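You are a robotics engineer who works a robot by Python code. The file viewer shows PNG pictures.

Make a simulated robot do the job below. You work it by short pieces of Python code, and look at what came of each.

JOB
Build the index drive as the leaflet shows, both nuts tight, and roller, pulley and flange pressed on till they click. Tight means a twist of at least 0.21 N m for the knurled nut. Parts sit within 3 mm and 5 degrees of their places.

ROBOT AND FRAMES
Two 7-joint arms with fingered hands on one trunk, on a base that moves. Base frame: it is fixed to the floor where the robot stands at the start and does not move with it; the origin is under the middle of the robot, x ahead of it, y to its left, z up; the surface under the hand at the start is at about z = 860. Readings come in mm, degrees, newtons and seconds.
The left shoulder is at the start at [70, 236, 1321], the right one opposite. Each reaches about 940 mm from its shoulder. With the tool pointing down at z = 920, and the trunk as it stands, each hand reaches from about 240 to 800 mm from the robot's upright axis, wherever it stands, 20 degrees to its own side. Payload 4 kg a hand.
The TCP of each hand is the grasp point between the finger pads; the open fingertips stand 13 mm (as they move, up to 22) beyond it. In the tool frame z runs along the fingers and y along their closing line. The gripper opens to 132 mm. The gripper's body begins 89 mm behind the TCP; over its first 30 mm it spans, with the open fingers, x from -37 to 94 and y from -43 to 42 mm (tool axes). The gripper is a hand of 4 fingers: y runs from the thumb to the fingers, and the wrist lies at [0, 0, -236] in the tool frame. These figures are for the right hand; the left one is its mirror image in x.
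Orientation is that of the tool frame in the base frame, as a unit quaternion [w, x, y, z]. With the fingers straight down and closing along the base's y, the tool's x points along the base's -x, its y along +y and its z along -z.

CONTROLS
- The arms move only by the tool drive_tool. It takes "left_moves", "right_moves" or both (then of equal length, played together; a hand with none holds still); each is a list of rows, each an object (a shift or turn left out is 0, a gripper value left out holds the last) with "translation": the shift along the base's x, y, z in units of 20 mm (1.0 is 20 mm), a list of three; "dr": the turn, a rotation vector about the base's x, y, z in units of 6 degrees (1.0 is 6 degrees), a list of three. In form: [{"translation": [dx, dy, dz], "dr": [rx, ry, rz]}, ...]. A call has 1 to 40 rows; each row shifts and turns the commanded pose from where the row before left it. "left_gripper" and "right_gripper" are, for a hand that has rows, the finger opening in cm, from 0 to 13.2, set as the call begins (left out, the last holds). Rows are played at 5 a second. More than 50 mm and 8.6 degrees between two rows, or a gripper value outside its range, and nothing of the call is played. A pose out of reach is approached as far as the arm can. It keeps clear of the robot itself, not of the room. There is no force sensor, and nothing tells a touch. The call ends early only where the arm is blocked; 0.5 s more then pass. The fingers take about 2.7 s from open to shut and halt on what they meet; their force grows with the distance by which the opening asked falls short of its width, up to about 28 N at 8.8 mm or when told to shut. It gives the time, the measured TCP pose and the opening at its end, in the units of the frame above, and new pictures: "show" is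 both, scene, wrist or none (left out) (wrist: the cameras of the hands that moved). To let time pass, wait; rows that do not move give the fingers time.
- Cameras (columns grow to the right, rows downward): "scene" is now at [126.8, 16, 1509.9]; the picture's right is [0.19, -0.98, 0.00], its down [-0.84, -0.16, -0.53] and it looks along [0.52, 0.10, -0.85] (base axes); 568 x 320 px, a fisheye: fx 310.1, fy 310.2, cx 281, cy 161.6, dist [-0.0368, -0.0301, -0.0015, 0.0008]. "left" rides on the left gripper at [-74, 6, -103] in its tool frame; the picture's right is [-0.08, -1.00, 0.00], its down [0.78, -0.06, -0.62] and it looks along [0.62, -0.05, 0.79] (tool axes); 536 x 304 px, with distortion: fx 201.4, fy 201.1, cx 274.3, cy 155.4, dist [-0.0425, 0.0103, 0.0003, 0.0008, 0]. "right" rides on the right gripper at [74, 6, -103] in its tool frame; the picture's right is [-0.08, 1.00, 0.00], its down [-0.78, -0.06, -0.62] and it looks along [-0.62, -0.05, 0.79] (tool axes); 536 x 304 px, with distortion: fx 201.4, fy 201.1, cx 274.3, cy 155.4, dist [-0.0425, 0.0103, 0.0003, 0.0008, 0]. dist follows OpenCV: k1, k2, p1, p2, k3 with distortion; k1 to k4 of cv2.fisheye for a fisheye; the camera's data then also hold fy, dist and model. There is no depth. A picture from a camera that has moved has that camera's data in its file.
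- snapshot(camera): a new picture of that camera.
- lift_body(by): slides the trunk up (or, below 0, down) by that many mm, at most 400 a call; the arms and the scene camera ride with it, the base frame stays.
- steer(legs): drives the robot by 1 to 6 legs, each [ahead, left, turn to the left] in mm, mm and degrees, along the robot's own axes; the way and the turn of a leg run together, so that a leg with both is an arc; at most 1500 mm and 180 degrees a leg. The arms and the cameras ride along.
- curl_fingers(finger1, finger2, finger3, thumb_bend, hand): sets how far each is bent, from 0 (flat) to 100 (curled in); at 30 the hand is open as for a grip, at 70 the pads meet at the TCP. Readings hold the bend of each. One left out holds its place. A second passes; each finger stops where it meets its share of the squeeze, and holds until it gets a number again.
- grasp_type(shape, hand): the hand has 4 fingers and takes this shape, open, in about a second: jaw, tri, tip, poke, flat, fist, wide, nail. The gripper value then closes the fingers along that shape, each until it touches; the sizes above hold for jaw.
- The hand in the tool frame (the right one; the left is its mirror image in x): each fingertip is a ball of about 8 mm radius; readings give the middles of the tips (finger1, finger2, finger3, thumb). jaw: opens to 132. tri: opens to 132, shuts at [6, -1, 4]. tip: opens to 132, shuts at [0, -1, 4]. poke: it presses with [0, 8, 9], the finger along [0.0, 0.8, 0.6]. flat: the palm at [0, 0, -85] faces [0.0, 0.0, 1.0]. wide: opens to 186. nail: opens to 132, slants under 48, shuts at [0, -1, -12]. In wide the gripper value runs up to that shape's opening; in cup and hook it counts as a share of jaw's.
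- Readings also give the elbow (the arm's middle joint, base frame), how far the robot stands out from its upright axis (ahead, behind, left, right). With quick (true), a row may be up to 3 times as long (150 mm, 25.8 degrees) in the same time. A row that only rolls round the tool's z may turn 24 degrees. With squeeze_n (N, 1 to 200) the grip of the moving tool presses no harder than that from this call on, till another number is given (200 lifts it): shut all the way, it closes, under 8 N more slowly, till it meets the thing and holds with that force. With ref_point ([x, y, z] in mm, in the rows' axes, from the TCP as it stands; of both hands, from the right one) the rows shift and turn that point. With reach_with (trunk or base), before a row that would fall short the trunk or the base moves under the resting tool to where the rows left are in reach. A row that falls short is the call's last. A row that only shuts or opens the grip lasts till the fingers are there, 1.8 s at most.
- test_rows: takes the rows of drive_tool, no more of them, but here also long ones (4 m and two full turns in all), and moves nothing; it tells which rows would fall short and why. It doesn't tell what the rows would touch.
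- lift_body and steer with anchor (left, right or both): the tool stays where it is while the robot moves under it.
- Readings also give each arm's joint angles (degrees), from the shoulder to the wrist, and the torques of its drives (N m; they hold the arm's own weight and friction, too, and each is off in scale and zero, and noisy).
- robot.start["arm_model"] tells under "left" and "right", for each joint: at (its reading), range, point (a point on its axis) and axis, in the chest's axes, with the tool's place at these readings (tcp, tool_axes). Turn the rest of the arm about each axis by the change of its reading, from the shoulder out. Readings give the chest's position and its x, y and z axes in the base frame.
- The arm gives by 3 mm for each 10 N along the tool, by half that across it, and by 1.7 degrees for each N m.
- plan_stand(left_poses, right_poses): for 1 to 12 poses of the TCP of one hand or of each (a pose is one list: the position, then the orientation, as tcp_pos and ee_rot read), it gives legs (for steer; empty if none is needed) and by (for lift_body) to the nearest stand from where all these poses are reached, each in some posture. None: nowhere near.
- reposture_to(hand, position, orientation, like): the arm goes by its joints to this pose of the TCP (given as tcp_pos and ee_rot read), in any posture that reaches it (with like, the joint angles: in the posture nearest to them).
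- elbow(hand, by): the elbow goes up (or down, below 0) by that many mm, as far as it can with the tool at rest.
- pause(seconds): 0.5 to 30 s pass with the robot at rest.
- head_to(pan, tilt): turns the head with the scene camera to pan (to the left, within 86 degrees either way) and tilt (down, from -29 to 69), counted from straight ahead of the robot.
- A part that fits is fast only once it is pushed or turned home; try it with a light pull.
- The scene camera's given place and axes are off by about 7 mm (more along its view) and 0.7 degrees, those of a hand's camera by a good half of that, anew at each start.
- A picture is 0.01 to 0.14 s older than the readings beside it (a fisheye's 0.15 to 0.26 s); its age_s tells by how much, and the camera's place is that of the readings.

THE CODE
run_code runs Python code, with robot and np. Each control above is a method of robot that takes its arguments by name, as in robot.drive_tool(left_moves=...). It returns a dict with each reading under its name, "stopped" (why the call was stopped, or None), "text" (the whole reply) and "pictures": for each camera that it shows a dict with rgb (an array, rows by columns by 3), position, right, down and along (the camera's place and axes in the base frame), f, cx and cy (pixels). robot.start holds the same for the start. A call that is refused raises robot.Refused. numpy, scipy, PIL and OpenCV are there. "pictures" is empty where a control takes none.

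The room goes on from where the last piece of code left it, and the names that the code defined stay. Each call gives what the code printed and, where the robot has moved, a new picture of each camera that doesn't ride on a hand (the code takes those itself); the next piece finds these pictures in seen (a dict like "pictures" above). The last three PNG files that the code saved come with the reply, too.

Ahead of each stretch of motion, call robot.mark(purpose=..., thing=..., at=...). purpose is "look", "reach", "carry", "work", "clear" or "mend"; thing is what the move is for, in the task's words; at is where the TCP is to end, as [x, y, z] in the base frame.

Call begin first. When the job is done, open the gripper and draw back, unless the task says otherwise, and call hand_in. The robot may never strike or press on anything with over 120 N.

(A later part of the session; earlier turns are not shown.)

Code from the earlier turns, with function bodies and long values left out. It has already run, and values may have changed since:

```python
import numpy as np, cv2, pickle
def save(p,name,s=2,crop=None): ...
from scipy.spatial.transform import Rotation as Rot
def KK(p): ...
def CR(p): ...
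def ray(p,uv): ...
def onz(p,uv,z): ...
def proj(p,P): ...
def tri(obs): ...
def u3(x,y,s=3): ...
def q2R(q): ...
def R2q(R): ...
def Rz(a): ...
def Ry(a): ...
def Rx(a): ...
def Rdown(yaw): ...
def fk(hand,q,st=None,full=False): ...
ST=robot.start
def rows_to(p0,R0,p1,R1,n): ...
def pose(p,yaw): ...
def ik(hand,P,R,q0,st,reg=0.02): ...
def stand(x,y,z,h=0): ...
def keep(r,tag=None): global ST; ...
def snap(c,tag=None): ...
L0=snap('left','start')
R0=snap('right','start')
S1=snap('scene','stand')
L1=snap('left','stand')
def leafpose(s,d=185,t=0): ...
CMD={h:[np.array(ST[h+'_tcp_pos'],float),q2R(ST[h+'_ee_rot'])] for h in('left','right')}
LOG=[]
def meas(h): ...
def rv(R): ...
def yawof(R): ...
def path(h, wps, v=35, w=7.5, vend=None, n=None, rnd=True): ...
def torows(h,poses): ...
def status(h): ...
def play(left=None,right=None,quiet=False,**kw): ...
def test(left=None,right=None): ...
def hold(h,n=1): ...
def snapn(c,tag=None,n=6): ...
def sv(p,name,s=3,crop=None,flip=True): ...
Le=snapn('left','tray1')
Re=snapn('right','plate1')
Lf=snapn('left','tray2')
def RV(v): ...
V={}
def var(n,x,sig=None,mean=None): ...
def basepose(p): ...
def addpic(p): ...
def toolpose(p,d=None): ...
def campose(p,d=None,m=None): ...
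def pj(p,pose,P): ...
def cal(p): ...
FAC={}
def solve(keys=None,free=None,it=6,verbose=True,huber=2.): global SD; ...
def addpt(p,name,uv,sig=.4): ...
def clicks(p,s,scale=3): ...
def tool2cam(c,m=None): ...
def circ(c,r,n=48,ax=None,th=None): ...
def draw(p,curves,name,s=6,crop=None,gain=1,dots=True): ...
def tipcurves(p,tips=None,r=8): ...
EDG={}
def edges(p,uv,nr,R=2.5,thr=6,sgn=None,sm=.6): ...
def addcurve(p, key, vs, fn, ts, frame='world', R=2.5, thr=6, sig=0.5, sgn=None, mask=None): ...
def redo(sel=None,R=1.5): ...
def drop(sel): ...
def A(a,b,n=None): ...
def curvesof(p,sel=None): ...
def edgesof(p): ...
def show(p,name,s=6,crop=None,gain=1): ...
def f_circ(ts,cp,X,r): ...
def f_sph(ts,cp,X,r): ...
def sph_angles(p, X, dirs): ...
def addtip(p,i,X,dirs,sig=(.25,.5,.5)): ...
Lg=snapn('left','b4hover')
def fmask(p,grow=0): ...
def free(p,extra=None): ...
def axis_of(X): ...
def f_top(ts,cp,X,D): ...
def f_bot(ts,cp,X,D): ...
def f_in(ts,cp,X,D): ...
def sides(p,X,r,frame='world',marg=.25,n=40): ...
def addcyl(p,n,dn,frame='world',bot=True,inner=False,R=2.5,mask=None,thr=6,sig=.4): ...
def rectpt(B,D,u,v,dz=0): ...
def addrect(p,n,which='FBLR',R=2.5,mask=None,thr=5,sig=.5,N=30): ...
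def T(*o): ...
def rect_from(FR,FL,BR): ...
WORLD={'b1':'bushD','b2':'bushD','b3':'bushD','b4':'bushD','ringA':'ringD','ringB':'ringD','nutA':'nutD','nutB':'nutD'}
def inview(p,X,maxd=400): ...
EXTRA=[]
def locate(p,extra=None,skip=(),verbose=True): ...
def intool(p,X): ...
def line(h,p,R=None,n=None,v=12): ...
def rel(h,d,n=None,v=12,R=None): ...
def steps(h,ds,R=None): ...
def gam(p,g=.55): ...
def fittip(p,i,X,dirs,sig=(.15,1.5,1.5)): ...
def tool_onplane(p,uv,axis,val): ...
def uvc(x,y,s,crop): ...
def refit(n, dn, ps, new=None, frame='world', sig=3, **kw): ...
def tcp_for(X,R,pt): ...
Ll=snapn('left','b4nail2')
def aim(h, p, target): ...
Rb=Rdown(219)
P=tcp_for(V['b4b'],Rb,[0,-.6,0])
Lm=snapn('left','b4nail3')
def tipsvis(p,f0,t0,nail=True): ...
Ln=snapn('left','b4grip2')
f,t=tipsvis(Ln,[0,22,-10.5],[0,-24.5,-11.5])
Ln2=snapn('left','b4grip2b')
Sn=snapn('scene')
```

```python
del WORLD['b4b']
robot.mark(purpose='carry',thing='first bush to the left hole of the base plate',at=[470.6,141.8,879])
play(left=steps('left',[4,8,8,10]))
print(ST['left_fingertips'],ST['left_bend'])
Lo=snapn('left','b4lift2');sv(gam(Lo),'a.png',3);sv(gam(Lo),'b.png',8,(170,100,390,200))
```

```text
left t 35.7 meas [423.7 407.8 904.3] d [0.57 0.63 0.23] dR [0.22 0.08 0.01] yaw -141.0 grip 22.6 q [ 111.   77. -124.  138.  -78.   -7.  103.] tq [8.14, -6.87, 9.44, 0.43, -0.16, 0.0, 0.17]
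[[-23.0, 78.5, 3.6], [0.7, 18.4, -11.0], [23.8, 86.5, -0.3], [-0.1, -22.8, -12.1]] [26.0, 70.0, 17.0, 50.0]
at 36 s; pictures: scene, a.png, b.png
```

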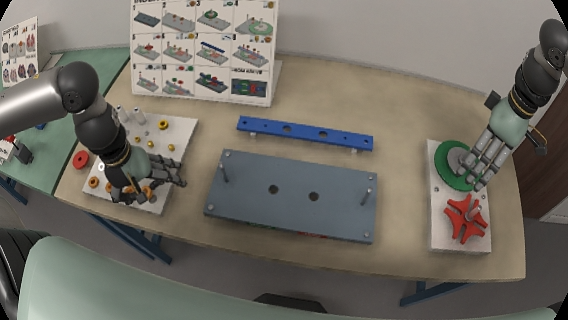

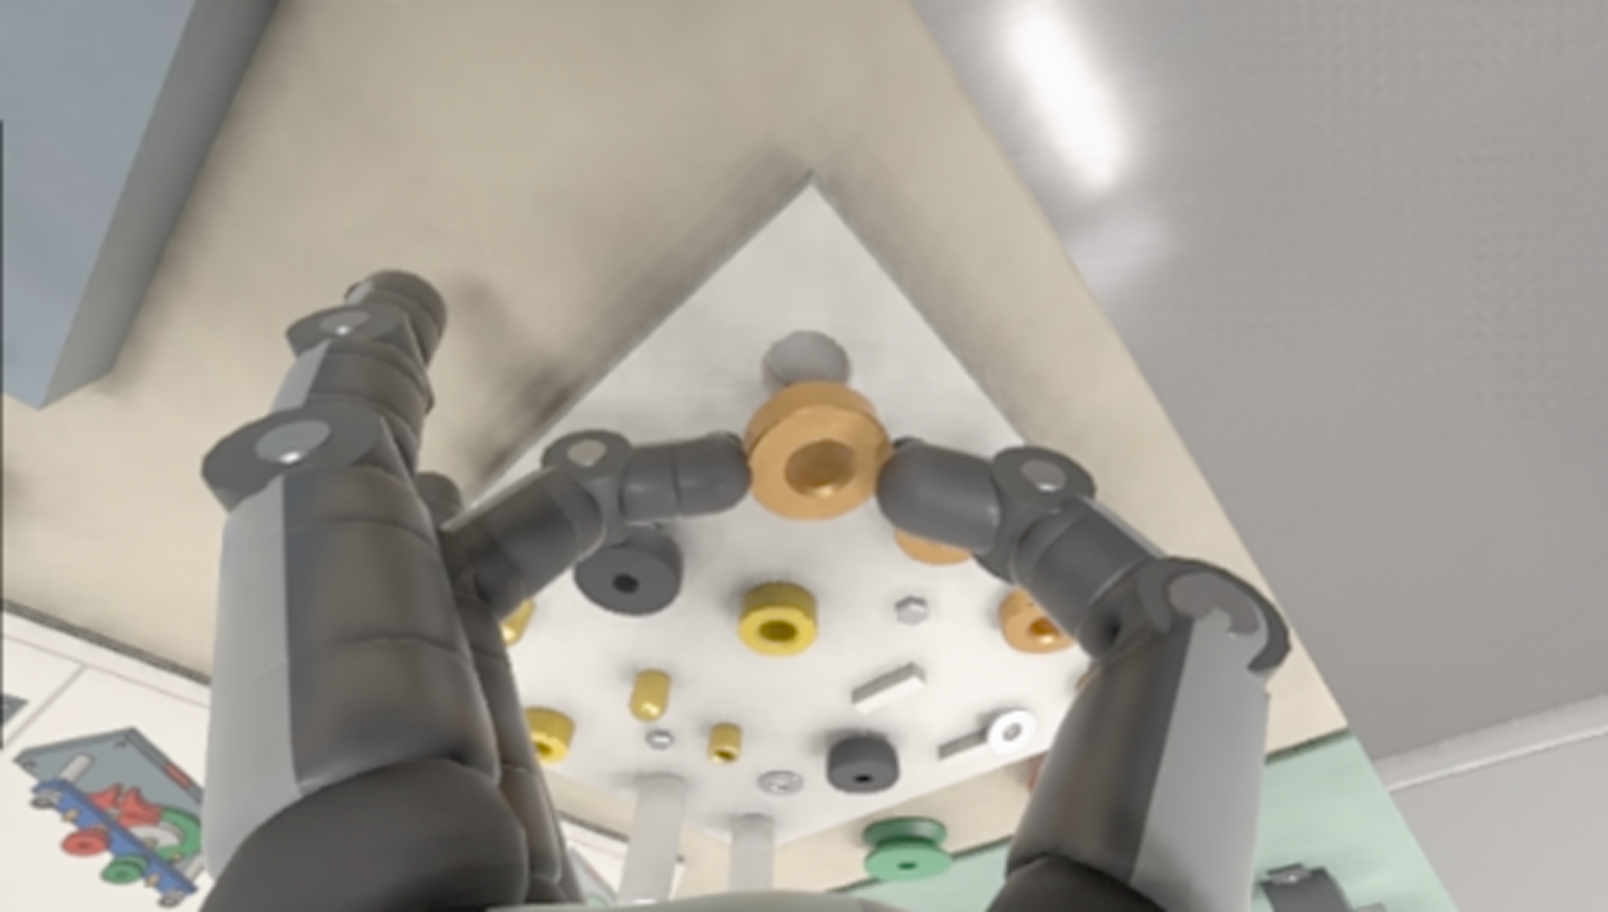

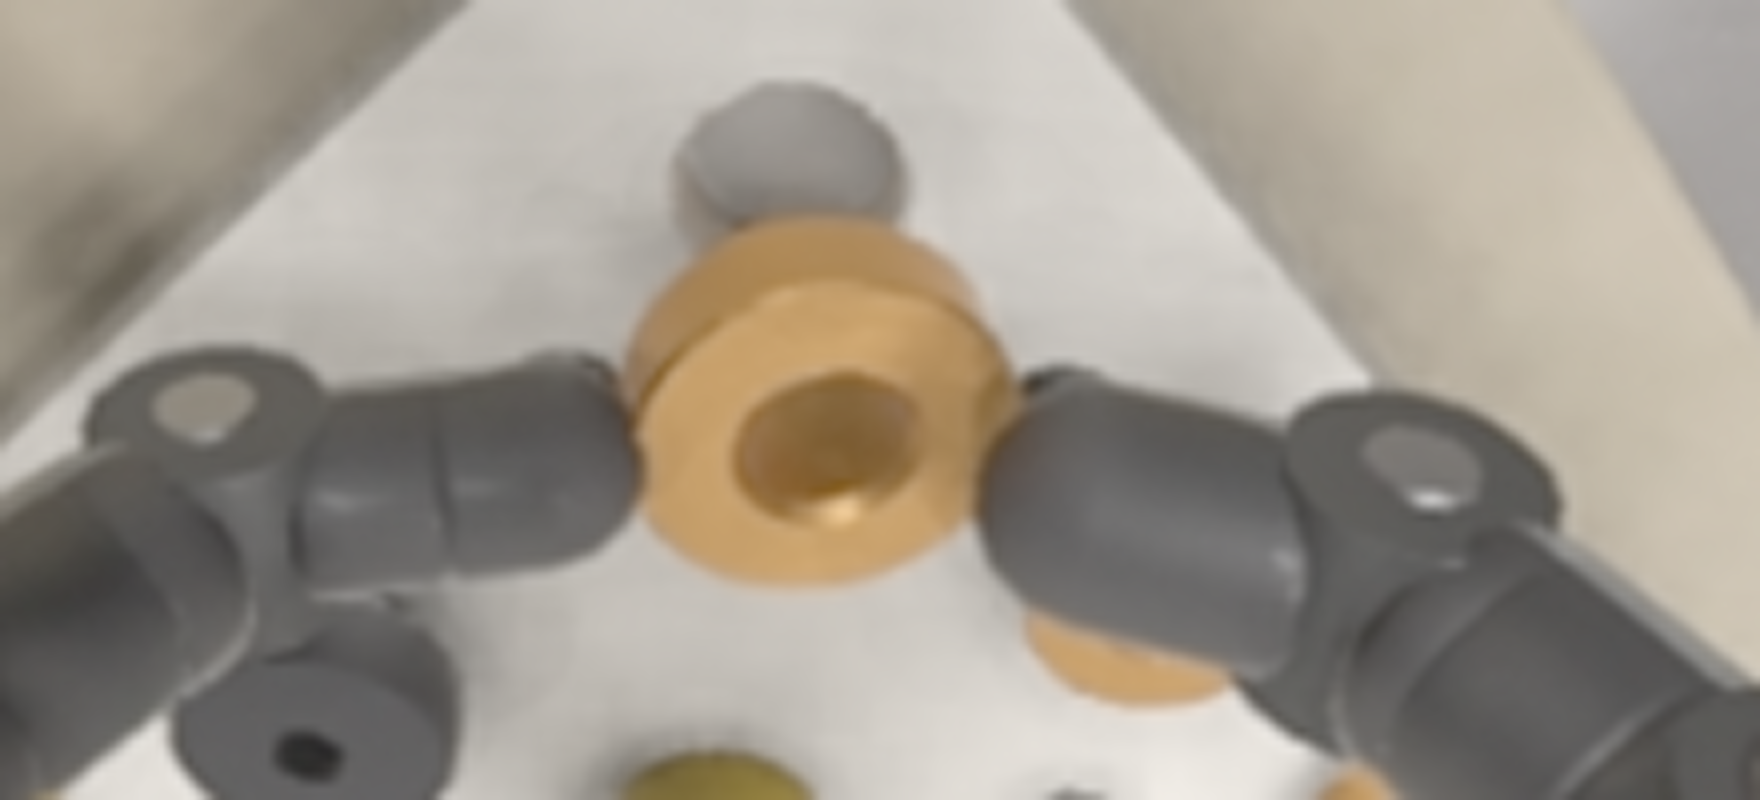

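```python
def f_crease(ts,cp,X,D): return circ(X[:3],D[0]-.3,ax=axis_of(X),th=ts)
def tipmask(p,tips,grow=1.2):
    po=tool2cam(p['cam']);M=np.zeros(p['rgb'].shape[:2],np.uint8)
    for t,r in tips:
        t=np.array(t,float)
        for k in range(4):
            X=t+np.array([0,np.sign(t[1])*k*5,-k*2.]);cv2.fillConvexPoly(M,cv2.convexHull(np.round(pj(p,po,f_sph(A(0,360,20),po[0],X,[r+grow]))).astype(np.int32)),1)
    def m(uv):
        i=np.clip(np.round(uv).astype(int),0,[M.shape[1]-1,M.shape[0]-1]); return M[i[:,1],i[:,0]]==0
    return m
def held(p,dn,pt,ax=(0,0,-1),tips=None,Rs=(4,2.5,1.5),inner=True,crease=True,bot=True,sig=(3,3,3,15,15),img='a.png',thr=5):
    # fit a held round part; pt, ax: first guess of its top centre and axis in the tool frame
    t,R=toolpose(p);X=t+R@np.array(pt,float);a=R@np.array(ax,float);n='held%d'%p['id']
    var(n,[*X,np.degrees(np.arctan(a[0]/a[2])),np.degrees(np.arctan(a[1]/a[2]))],sig)
    if tips is None: tips=[p['tips'][1],p['tips'][3]]
    m=tipmask(p,[(tips[0],7.8),(tips[1],9.3)])
    for Rr in Rs:
        addcyl(p,n,dn,R=Rr,mask=m,inner=inner,bot=bot,thr=thr)
        if crease: addcurve(p,'c:'+n+':cr',[n,dn],f_crease,sides(p,V[n],V[dn][0])[1],R=min(Rr,2),mask=m,thr=3,sig=.7)
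        solve([k for k in FAC if n in FAC[k][0]],free={n},verbose=Rr==Rs[-1])
    X=V[n];a=axis_of(X);pt=R.T@(X[:3]-t);at=R.T@a
    print('held top in tool',pt,'axis tool deg',np.degrees(at[:2]),'| world',X,'sd',SD[n])
    c=pj(p,campose(p),X[:3])[0]
    if img: draw(gam(p,.7),[np.vstack([e for k,e in EDG.items() if k[1]==p['id'] and n in k[2]]),np.vstack(curvesof(p,lambda k:n in k))],img,10,(c[0]-70,c[1]-55,c[0]+70,c[1]+45))
    drop(lambda k:k[0]==p['id'] and n in k[1])
    return pt,at
def heldmask(p,pt,r,h,ax=(0,0,-1)):
    po=tool2cam(p['cam']);a=np.array(ax,float);return [pj(p,po,np.vstack([circ(pt,r+1.5,16,ax=a),circ(np.array(pt)-a*h,r+1.5,16,ax=a)]))]
locate(Lo,extra=heldmask(Lo,[0,-2,-8],15,12),skip=['nutB2'])
f,t=tipsvis(Lo,[0,18.4,-11],[0,-23,-12.3])
hp,ha=held(Lo,'bushD',[0,-2.5,-8],(0,-.25,-1),tips=[f,t])
```

```text
solve: N 6 M 133 rms 0.27 it 3
tool [422.93 406.91 904.33] fit-cmd [-0.19 -0.26  0.27] [0.11 0.08 0.03] sd [0.09 0.09 0.11 0.05 0.06 0.04] d [-0.83 -0.57  0.01 -0.05 -0.02 -0.01]
tips [ -0.    18.   -10.79] [ -0.   -23.16 -11.97] z 915.08 916.36 gap 24.16 mid -1.84
solve: N 5 M 62 rms 0.60 it 6
held top in tool [-0.58 -3.15 -7.97] axis tool deg [  1.75 -11.03] | world [420.51 408.97 912.31  -5.59   9.65] sd [0.27 0.23 0.49 0.84 0.69]
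at 36 s; pictures: a.png
```

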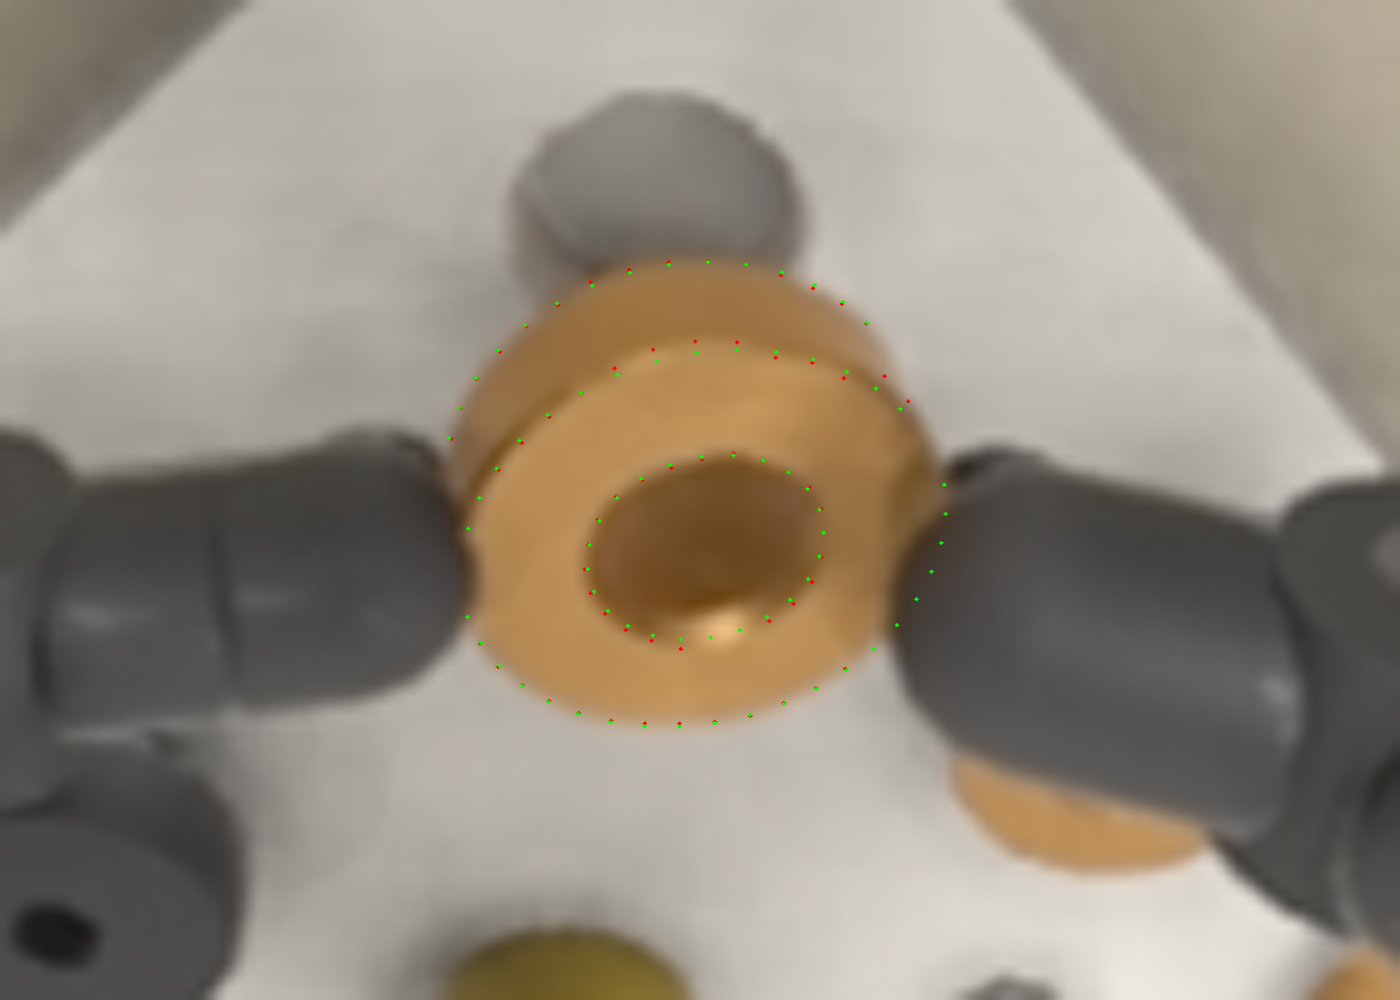

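```python
r=robot.pause(seconds=0.6);keep(r);status('left');print(ST['left_fingertips'],ST['left_bend'])
Lp=snapn('left','b4lift3');locate(Lp,extra=heldmask(Lp,[0,-2,-8],15,12),skip=['nutB2'])
f,t=tipsvis(Lp,f,t)
hp,ha=held(Lp,'bushD',hp,ha,tips=[f,t])
```

```text
left t 36.3 meas [423.6 407.9 904.4] d [0.47 0.73 0.33] dR [0.22 0.08 0.01] yaw -141.0 grip 22.6 q [ 111.   77. -124.  138.  -78.   -7.  103.] tq [8.14, -6.89, 9.3, 0.2, -0.06, -0.05, 0.1]
[[-23.0, 78.5, 3.6], [0.7, 18.4, -11.0], [23.8, 86.5, -0.3], [-0.1, -22.8, -12.1]] [26.0, 70.0, 17.0, 50.0]
solve: N 6 M 134 rms 0.27 it 3
tool [422.91 406.99 904.4 ] fit-cmd [-0.21 -0.18  0.34] [0.14 0.09 0.02] sd [0.09 0.09 0.11 0.05 0.06 0.04] d [-0.74 -0.55 -0.02 -0.03 -0.01 -0.01]
tips [ -0.    17.99 -10.78] [ -0.   -23.16 -11.98] z 915.13 916.45 gap 24.15 mid -1.84
solve: N 5 M 62 rms 0.60 it 6
held top in tool [-0.61 -3.16 -8.01] axis tool deg [  1.78 -11.05] | world [420.46 409.03 912.42  -5.57   9.66] sd [0.27 0.23 0.49 0.84 0.69]
at 36 s; pictures: scene, a.png
```

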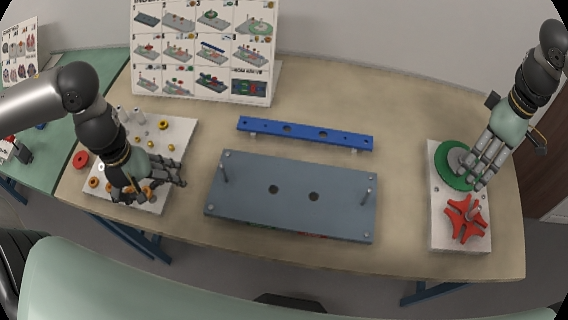

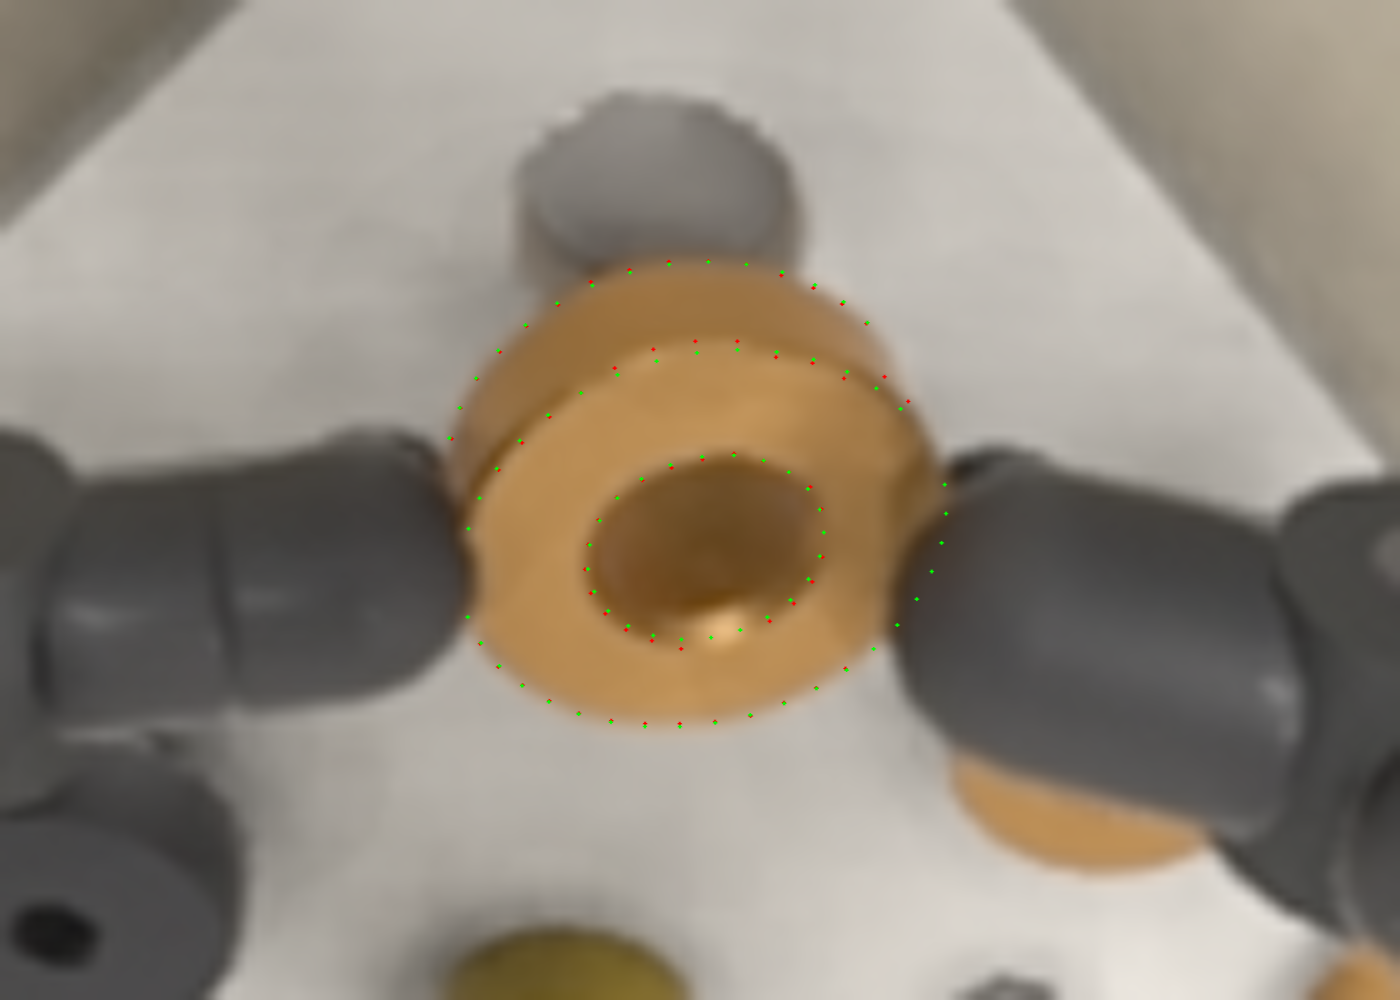

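```python
def upright(yaw,ha):
    R0=Rdown(yaw);a=R0@np.array(ha,float);a/=np.linalg.norm(a);v=np.cross(a,[0,0,1.]);s=np.linalg.norm(v)
    return (Rot.from_rotvec(v/s*np.arcsin(s)).as_matrix() if s>1e-9 else np.eye(3))@R0
def tab(u,v,z=0):
    B=V['plate'];return np.array([B[0],B[1],0])+Rz(B[3])@np.array([u,v,z],float)
var('holeD',[10.3,20,10.3],[1,.1,1])
def addhole(p,n,dn='holeD',R=2,mask=None,sig=.4): return addcurve(p,'c:'+n+':in',[n,dn],f_in,A(0,360,32),R=R,mask=mask or free(p),sig=sig,thr=5)
for p in(L0,L1,R0,Re,S1):
    for n in('h1','h2'): addhole(p,n)
FAC[('z',-1,'h')]=(['h1','h2','plate'],lambda a,b,B:np.array([a[2]-B[2],b[2]-B[2]])/.1)
solve([k for k in FAC if 'h1' in FAC[k][0] or 'h2' in FAC[k][0]],free={'h1','h2','holeD'});print(V['h1'],V['h2'],V['holeD'],tab(0,42.43),tab(0,-42.43))
r=robot.curl_fingers(finger1=0,finger3=0,hand='left');keep(r);status('left');print(ST['left_fingertips'],ST['left_bend'])
Lq=snapn('left','b4lift4');locate(Lq,extra=heldmask(Lq,[0,-2,-8],15,12),skip=['nutB2'])
f,t=tipsvis(Lq,f,t)
hp,ha=held(Lq,'bushD',hp,ha,tips=[f,t])
```

```text
solve: N 9 M 348 rms 0.46 it 6
[470.72 141.99 879.11] [462.    57.33 879.22] [10.3  20.   10.06] [470.62 141.8    0.  ] [461.87  57.4    0.  ]
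left t 37.1 meas [423.7 407.9 904.4] d [0.57 0.73 0.33] dR [0.22 0.08 0.01] yaw -141.0 grip 102.1 q [ 111.   77. -124.  138.  -78.   -7.  103.] tq [8.13, -6.44, 9.28, 0.42, -0.04, -0.05, 0.12]
[[-23.8, 89.7, -3.2], [0.7, 18.4, -11.0], [23.2, 90.8, -1.5], [-0.1, -22.8, -12.1]] [12.0, 70.0, 13.0, 50.0]
solve: N 6 M 133 rms 0.25 it 2
tool [422.98 406.98 904.38] fit-cmd [-0.15 -0.19  0.31] [0.14 0.09 0.02] sd [0.09 0.09 0.11 0.05 0.06 0.04] d [-0.78 -0.56 -0.   -0.03 -0.01 -0.01]
tips [ -0.    17.95 -10.8 ] [ -0.  -23.2 -11.9] z 915.12 916.34 gap 24.15 mid -1.88
solve: N 5 M 64 rms 0.58 it 6
held top in tool [-0.58 -3.21 -7.92] axis tool deg [  1.85 -11.31] | world [420.52 409.09 912.31  -5.68   9.91] sd [0.25 0.22 0.46 0.82 0.67]
at 37 s; pictures: scene, a.png
```

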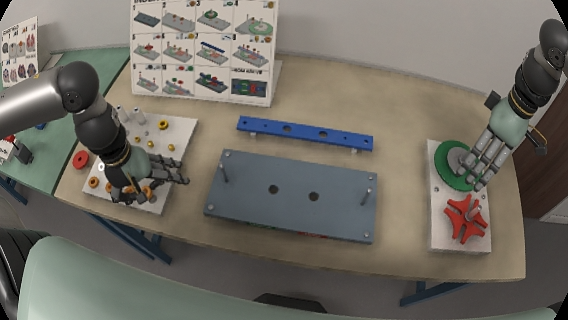

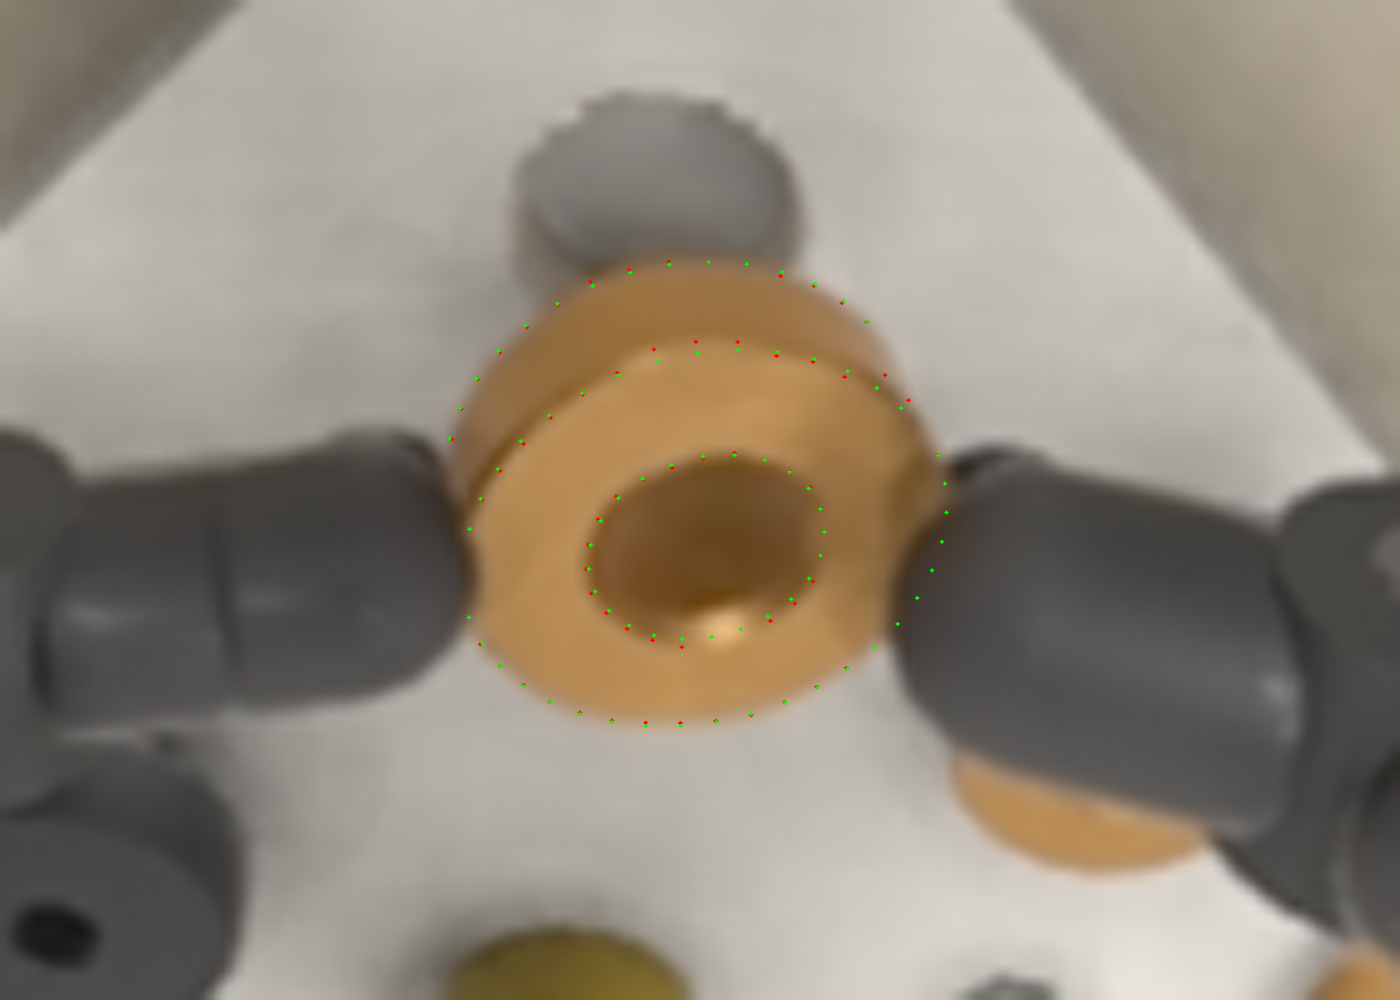

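```python
for nm,p,xy,x in[('nail f DIP',Ll,(531,458),-9),('nail t IP',Ll,(1079,476),-11),('nail t MCP',Ll,(1222,612),-12.5),('spare DIP',Ll,(222,343),-32),('spare PIP',Ll,(238,456),-33.5),
 ('tip f DIP',Lg,(573,431),-9),('tip f PIP',Lg,(443,555),-10.5),('tip t IP',Lg,(1021,466),-11),('tip t MCP',Lg,(1178,588),-12.5),
 ('open f DIP',Le,(364,320),-32),('open f PIP',Le,(297,441),-33.5),('open t IP',Le,(1187,474),-11),('open t MCP',Le,(1200,597),-12.5),
 ('90 f DIP',Lf,(429,322),-32),('90 f PIP',Lf,(286,445),-33.5),('90 t IP',Lf,(1112,473),-11),('90 t MCP',Lf,(1226,609),-12.5),
 ('nail22 f DIP',Lo,(587,453),-9),('nail22 t IP',Lo,(1043,476),-11),('nail22 t MCP',Lo,(1202,597),-12.5)]:
    print(nm,tool_onplane(p,u3(*xy),0,x))
```

```text
nail f DIP [ -9.    47.32 -20.49]
nail t IP [-11.   -48.58 -19.49]
nail t MCP [-12.5  -57.97 -50.49]
spare DIP [-32.    83.12 -27.28]
spare PIP [-33.5   60.31 -53.46]
tip f DIP [ -9.    42.86 -11.9 ]
tip f PIP [-10.5   50.08 -44.98]
tip t IP [-11.   -38.49 -17.51]
tip t MCP [-12.5  -53.49 -46.4 ]
open f DIP [-32.    68.74 -17.87]
open f PIP [-33.5   56.18 -50.37]
open t IP [-11.   -70.13 -17.03]
open t MCP [-12.5  -56.05 -47.92]
90 f DIP [-32.    59.08 -17.34]
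90 f PIP [-33.5   56.83 -51.17]
90 t IP [-11.   -55.28 -18.04]
90 t MCP [-12.5  -58.86 -49.93]
nail22 f DIP [ -9.    38.39 -18.22]
nail22 t IP [-11.   -41.79 -20.08]
nail22 t MCP [-12.5  -56.35 -47.91]
at 37 s; pictures: none, as the robot has not moved
```

```python
def chain(x,yt,zt,phi,s,thumb):
    l3=22.5 if thumb else 23.3;e=1.4*thumb
    T_=np.array([yt,zt]);D=T_+l3*np.array([np.sin(np.radians(phi)),-np.cos(np.radians(phi))]);B=np.array([21,-89.]);l1,l2=52,33.5
    d=min(np.linalg.norm(D-B),l1+l2-.01);u=(D-B)/np.linalg.norm(D-B);a=(l1*l1-l2*l2+d*d)/(2*d);h=np.sqrt(max(l1*l1-a*a,0));Pp=B+u*a+h*np.array([u[1],-u[0]])
    out=[]
    for (p0,r0),(p1,r1),n in[((B,13+e),(Pp,12+e),6),((Pp,12.5+e),(D,10+e),5),((D,10.3+e),(T_,8+e),5)]:
        for w in np.linspace(0,1,n):
            q=p0*(1-w)+p1*w; r=r0*(1-w)+r1*w
            if n==5 and p1 is T_ and w>0: r=8+e
            out.append([x,s*q[0],q[1],r])
    return out
def handsph(h,shape,op):
    S=[]
    if shape=='nail':
        S+=chain(0,op/2+7.5,-10.6,np.interp(op,[0,22,40,48],[78,70,63,60]),1,0)+chain(0,op/2+10,-11.8,67,-1,1)
    else:
        pf=np.interp(op,[0,44,90,132],[55,38,15,-13]);pt=np.interp(op,[0,44,90,132],[35,18,1,-16])
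        S+=chain(0,op/2+7.7,5,pf,1,0)+chain(0,op/2+9.7,3.7,pt,-1,1)
    for x in(-23,23): S+=chain(x,op/2+7.7,5,pf,1,0) if shape=='jaw' else chain(x,101,-11,-48,1,0)
    S+=[[0,0,-122,44],[0,0,-160,42],[0,0,-200,42],[0,0,-236,48]]
    sx=-1 if h=='left' else 1
    S+=[[sx*78,6,-105,19],[sx*55,6,-120,12]]
    return np.array(S,float)
OBS={}
def obs_cyl(n,X,r,z0,z1): OBS[n]=('c',np.array(X[:2],float),r,z0,z1)
def obs_box(n,B,D,z0=840): OBS[n]=('b',np.array(B,float),np.array(D,float),z0)
def dist_obs(o,P):
    if o[0]=='c': dr=np.linalg.norm(P[:,:2]-o[1],axis=1)-o[2];dz=np.maximum(P[:,2]-o[4],o[3]-P[:,2]);Q=np.c_[dr,dz]
    else:
        B,D=o[1],o[2];L=(P-B[:3])@Rz(B[3]);Q=np.c_[abs(L[:,0])-D[0]/2,abs(L[:,1])-D[1]/2,np.maximum(L[:,2],o[3]-P[:,2])]
    return np.linalg.norm(np.maximum(Q,0),axis=1)+np.minimum(Q.max(1),0)
def clear(h,poses,shape,op,load=None,skip=(),lim=12,start=True):
    S=handsph(h,shape,op)
    if load is not None: S=np.vstack([S,load])
    ps=([tuple(CMD[h])] if start else [])+list(poses);best={}
    for i in range(len(ps)):
        for w in([0,.33,.66] if i<len(ps)-1 else [0]):
            j=min(i+1,len(ps)-1);p=ps[i][0]*(1-w)+ps[j][0]*w;R=RV(rv(ps[j][1]@ps[i][1].T)*w)@ps[i][1]
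            P=p+S[:,:3]@R.T
            for n,o in OBS.items():
                if n in skip: continue
                d=dist_obs(o,P)-S[:,3];k=d.argmin()
                if d[k]<best.get(n,(1e9,))[0]: best[n]=(d[k],i+w,S[k,:3].round(0).tolist())
    bad={n:(round(b[0],1),round(b[1],1),b[2]) for n,b in best.items() if b[0]<lim}
    print('clearance',bad if bad else 'all > %g'%lim);return min([b[0] for b in best.values()])
obs_box('table',[600,100,859.5,-5.92],[600,1300]);obs_box('plate',V['plate'],V['plateD']);obs_box('tray',V['tray'],V['trayD']);obs_box('board',V['board'],V['boardD'])
obs_cyl('studL',tab(0,145),4,870,952);obs_cyl('studR',tab(0,-145),4,870,952)
for n in('pbFL','pbBL','pbBR','pbFR','tb1','tb2'): obs_cyl(n,V[n],5.5,870,V[n][2]+1)
for n in('b1','b2','b3'): obs_cyl(n,V[n],15,870,884)
for n,k,r in[('ringA','ringA',13),('ringB','ringB',13),('nutA','nutA',15.5),('nutB','nutB2',15.5),('roller','roller',7),('tubeA','tubeA',10),('tubeB','tubeB',10),('red','red',29),('green','green',25),('washA','washA',10),('washB','washB',10)]: obs_cyl(n,V[k],r,860,V[k][2]+.5)
o1=T((Le,568,126),(Lf,689,431),(Lg,790,656),(L1,1036,202))[0];o2=T((Le,754,138),(Lf,850,440),(Lg,940,661),(L1,939,193))[0];print(o1,o2)
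obs_cyl('oil1',o1,7,870,897);obs_cyl('oil2',o2,7,870,897)
obs_box('bar',[625,83,881.5,-5.92],[36,325]);obs_box('leaflet',[800,385,1160,-4.6],[130,430])
obs_cyl('gshaft',V['greenTop'],6,880,961);obs_cyl('gdisc',V['greenTop'],70,880,907);obs_cyl('rshaft',V['redTop'],6,880,961);obs_cyl('rdisc',V['redTop'],62,880,907)
def loadsph(pt,ax,r,h):
    a=np.array(ax,float);return np.array([[*(np.array(pt)-a*z),r] for z in np.linspace(min(r,h/2),h-min(r,h/2),3)])
Rp=upright(84,ha)
X=np.array([*V['h1'][:2],915.]);Ph=tcp_for(X,Rp,hp);print(Ph)
Rm=upright(170,ha*np.array([.5,.5,1]))
pl=path('left',[([428,395,965],Rdown(205)),([440,330,990],Rm),([462,200,990],upright(110,ha)),([Ph[0],Ph[1]+5,960],Rp),(Ph,Rp)],v=30,w=7.5)
print(len(pl));c=clear('left',pl,'nail',24,loadsph(hp,ha,15,20))
if test(pl) and c>3:
    play(pl);print(ST['left_fingertips'])
    Lr=snapn('left','h1hover');locate(Lr,extra=heldmask(Lr,hp,15,12,ha))
    f,t=tipsvis(Lr,f,t);hp,ha=held(Lr,'bushD',hp,ha,tips=[f,t]);sv(gam(Lr,.7),'b.png',3)
```

```text
[553.96 392.72 885.07] [560.25 452.19 884.88]
[469.05 141.32 906.62]
22
clearance {'plate': (np.float64(10.7), 22, [-1.0, -1.0, 2.0]), 'tray': (np.float64(11.8), 0, [-1.0, -1.0, 2.0])}
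every row is in reach
left t 42.7 meas [468.8 141.6 905.3] d [-0.25  0.28 -1.32] dR [-0.21  0.   -0.13] yaw 84.1 grip 98.6 q [ 108.   22. -119.  131.  -64.  -13.   15.] tq [14.49, 0.4, 9.25, -0.77, -0.13, -0.25, 0.12]
[[-23.2, 87.3, -0.5], [0.7, 18.4, -11.0], [22.8, 89.4, -2.5], [-0.1, -22.8, -12.1]]
solve: N 6 M 84 rms 0.47 it 4
tool [468.61 141.5  906.52] fit-cmd [-0.44  0.18 -0.1 ] [-0.19  0.    0.03] sd [0.14 0.46 0.13 0.03 0.07 0.05] d [-0.37  0.05  0.55  0.01  0.02  0.04]
tips [ -0.01  17.85 -10.42] [ -0.01 -23.19 -11.95] z 913.2 922.81 gap 24.04 mid -1.92
solve: N 5 M 50 rms 0.57 it 6
held top in tool [-0.51 -3.19 -8.08] axis tool deg [  3.39 -10.24] | world [470.21 142.15 915.05  -1.23  -1.23] sd [0.12 0.41 0.51 0.87 0.64]
at 43 s; pictures: scene, a.png, b.png
```

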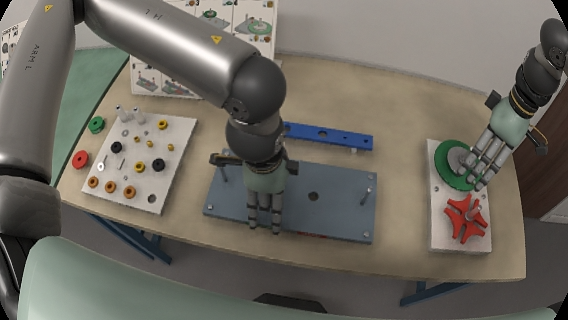

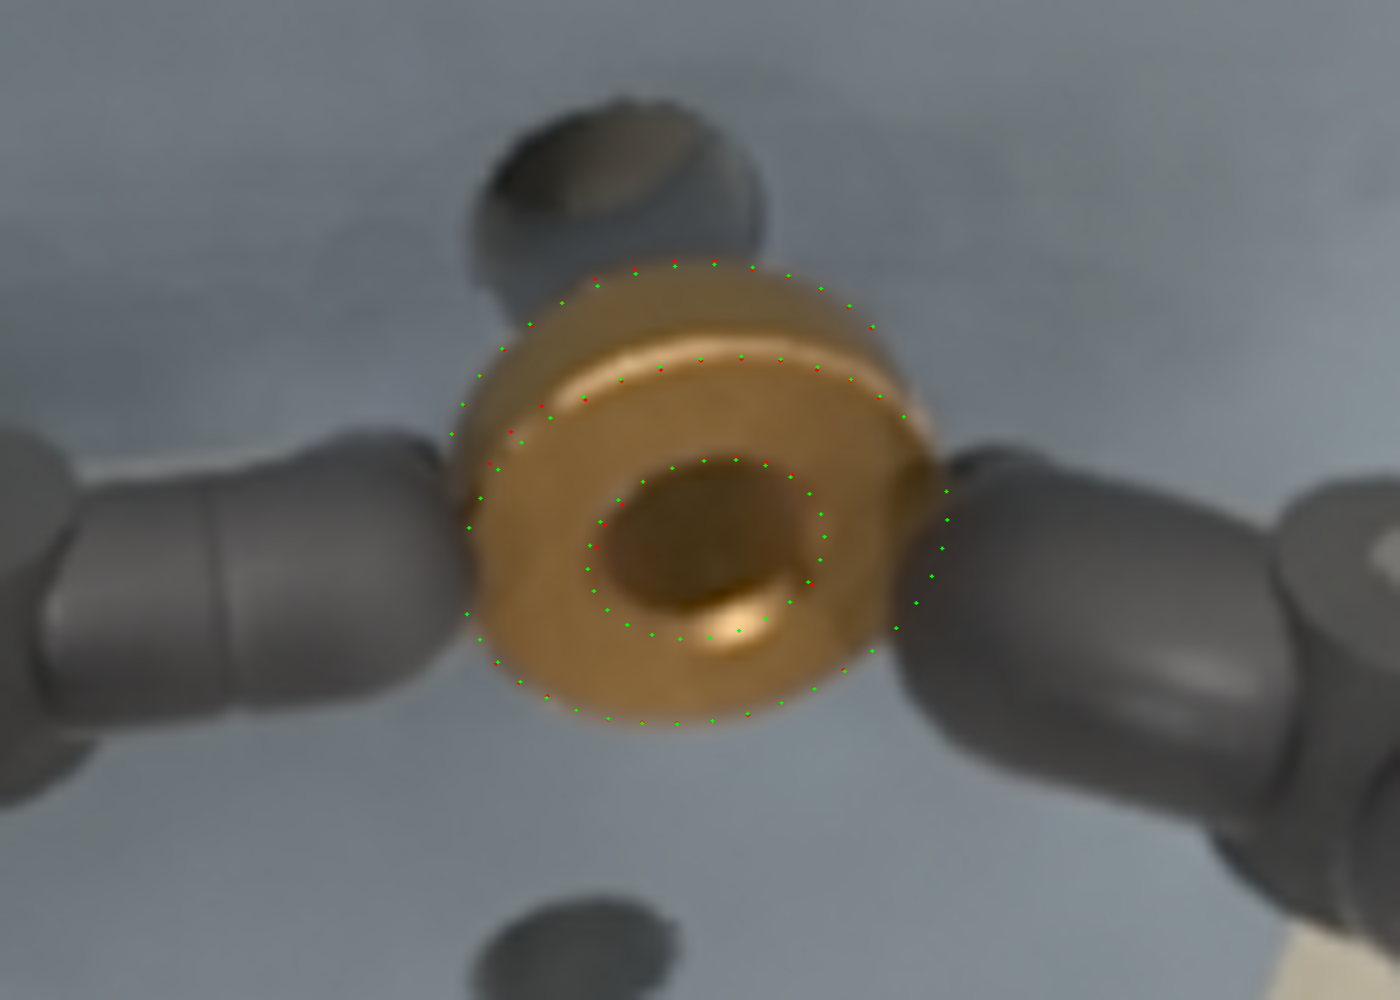

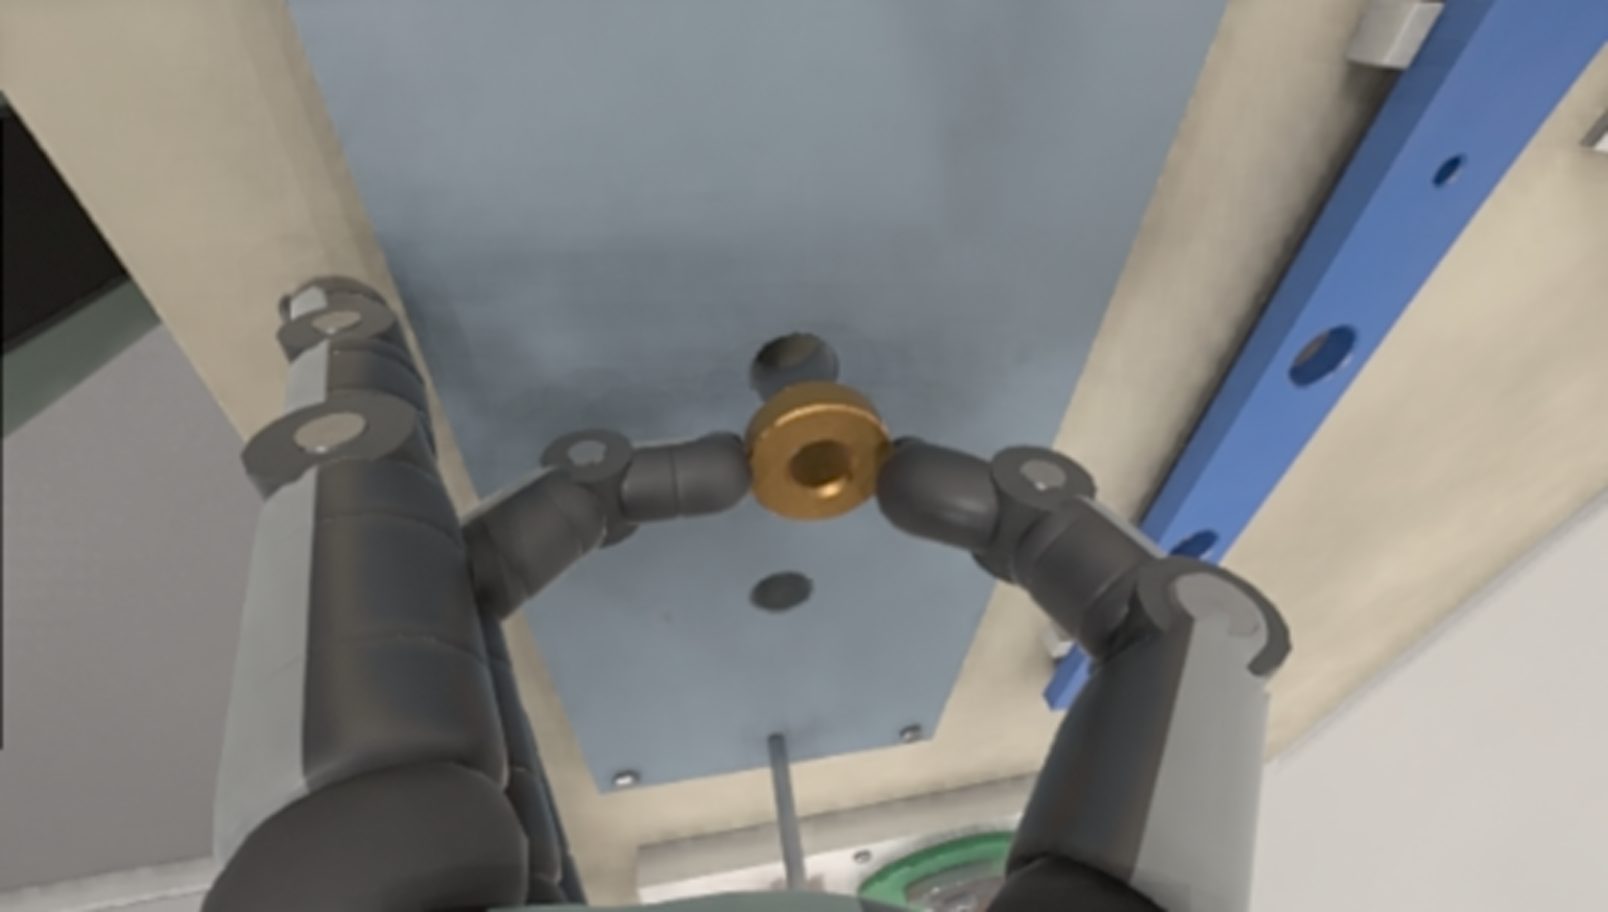

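```python
def ex_holes(p,m,R,skip):
    for n in HOLES:
        if n not in skip and inview(p,V[n]): addhole(p,n,R=R,mask=m)
HOLES=['h1','h2'];EXTRA.append(ex_holes)
hp=np.array([-.58,-3.2,-7.96]);ha=np.array([np.radians(2.0),np.radians(-11),-1]);ha/=np.linalg.norm(ha)
locate(Lr,extra=heldmask(Lr,hp,15,10,ha))
D1=tool_onplane(Lr,u3(337,321),0,-32);P1=tool_onplane(Lr,u3(330,432),0,-33.5);print(D1,P1,fittip(Lr,0,[-23,88,-1],(-110,-20)))
tip1=np.array([-23,88,-1.3]);D1[0]=-23
for al in(0,2,3,4,6,11):
    R=upright(84,[ha[0],np.radians(-al),-1]);mid=hp-ha*15
    for z in np.arange(900,870,-.25):
        P=tcp_for([*V['h1'][:2],0],R,mid);P[2]=z
        S=np.array([P+R@(tip1*(1-w)+D1*w) for w in np.linspace(0,1,10)]);r=np.r_[np.full(9,8.),10.3]
        if (dist_obs(OBS['plate'],S)-r).min()<0: break
    print(al,'tcp z',z,'body bottom depth',879.3-(P+R@(hp-ha*18))[2])
show(gam(Lr,.7),'a.png',6,(150,70,400,280))
```

```text
solve: N 6 M 133 rms 0.61 it 4
tool [468.71 140.4  906.35] fit-cmd [-0.34 -0.92 -0.27] [-0.15  0.02  0.08] sd [0.09 0.12 0.12 0.03 0.06 0.05] d [-0.27 -1.05  0.38  0.05  0.03  0.1 ]
[-32.    72.35 -18.69] [-33.5   53.81 -48.44] [-23.    86.72  -0.17]
0 tcp z 881.75 body bottom depth 7.292074669522435
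2 tcp z 884.25 body bottom depth 4.792838230994903
3 tcp z 885.75 body bottom depth 3.2887854342453693
4 tcp z 887.0 body bottom depth 2.031796387966324
6 tcp z 890.0 body bottom depth -0.9908828635989266
11 tcp z 897.5 body bottom depth -8.59631216790524
at 43 s; pictures: a.png
```

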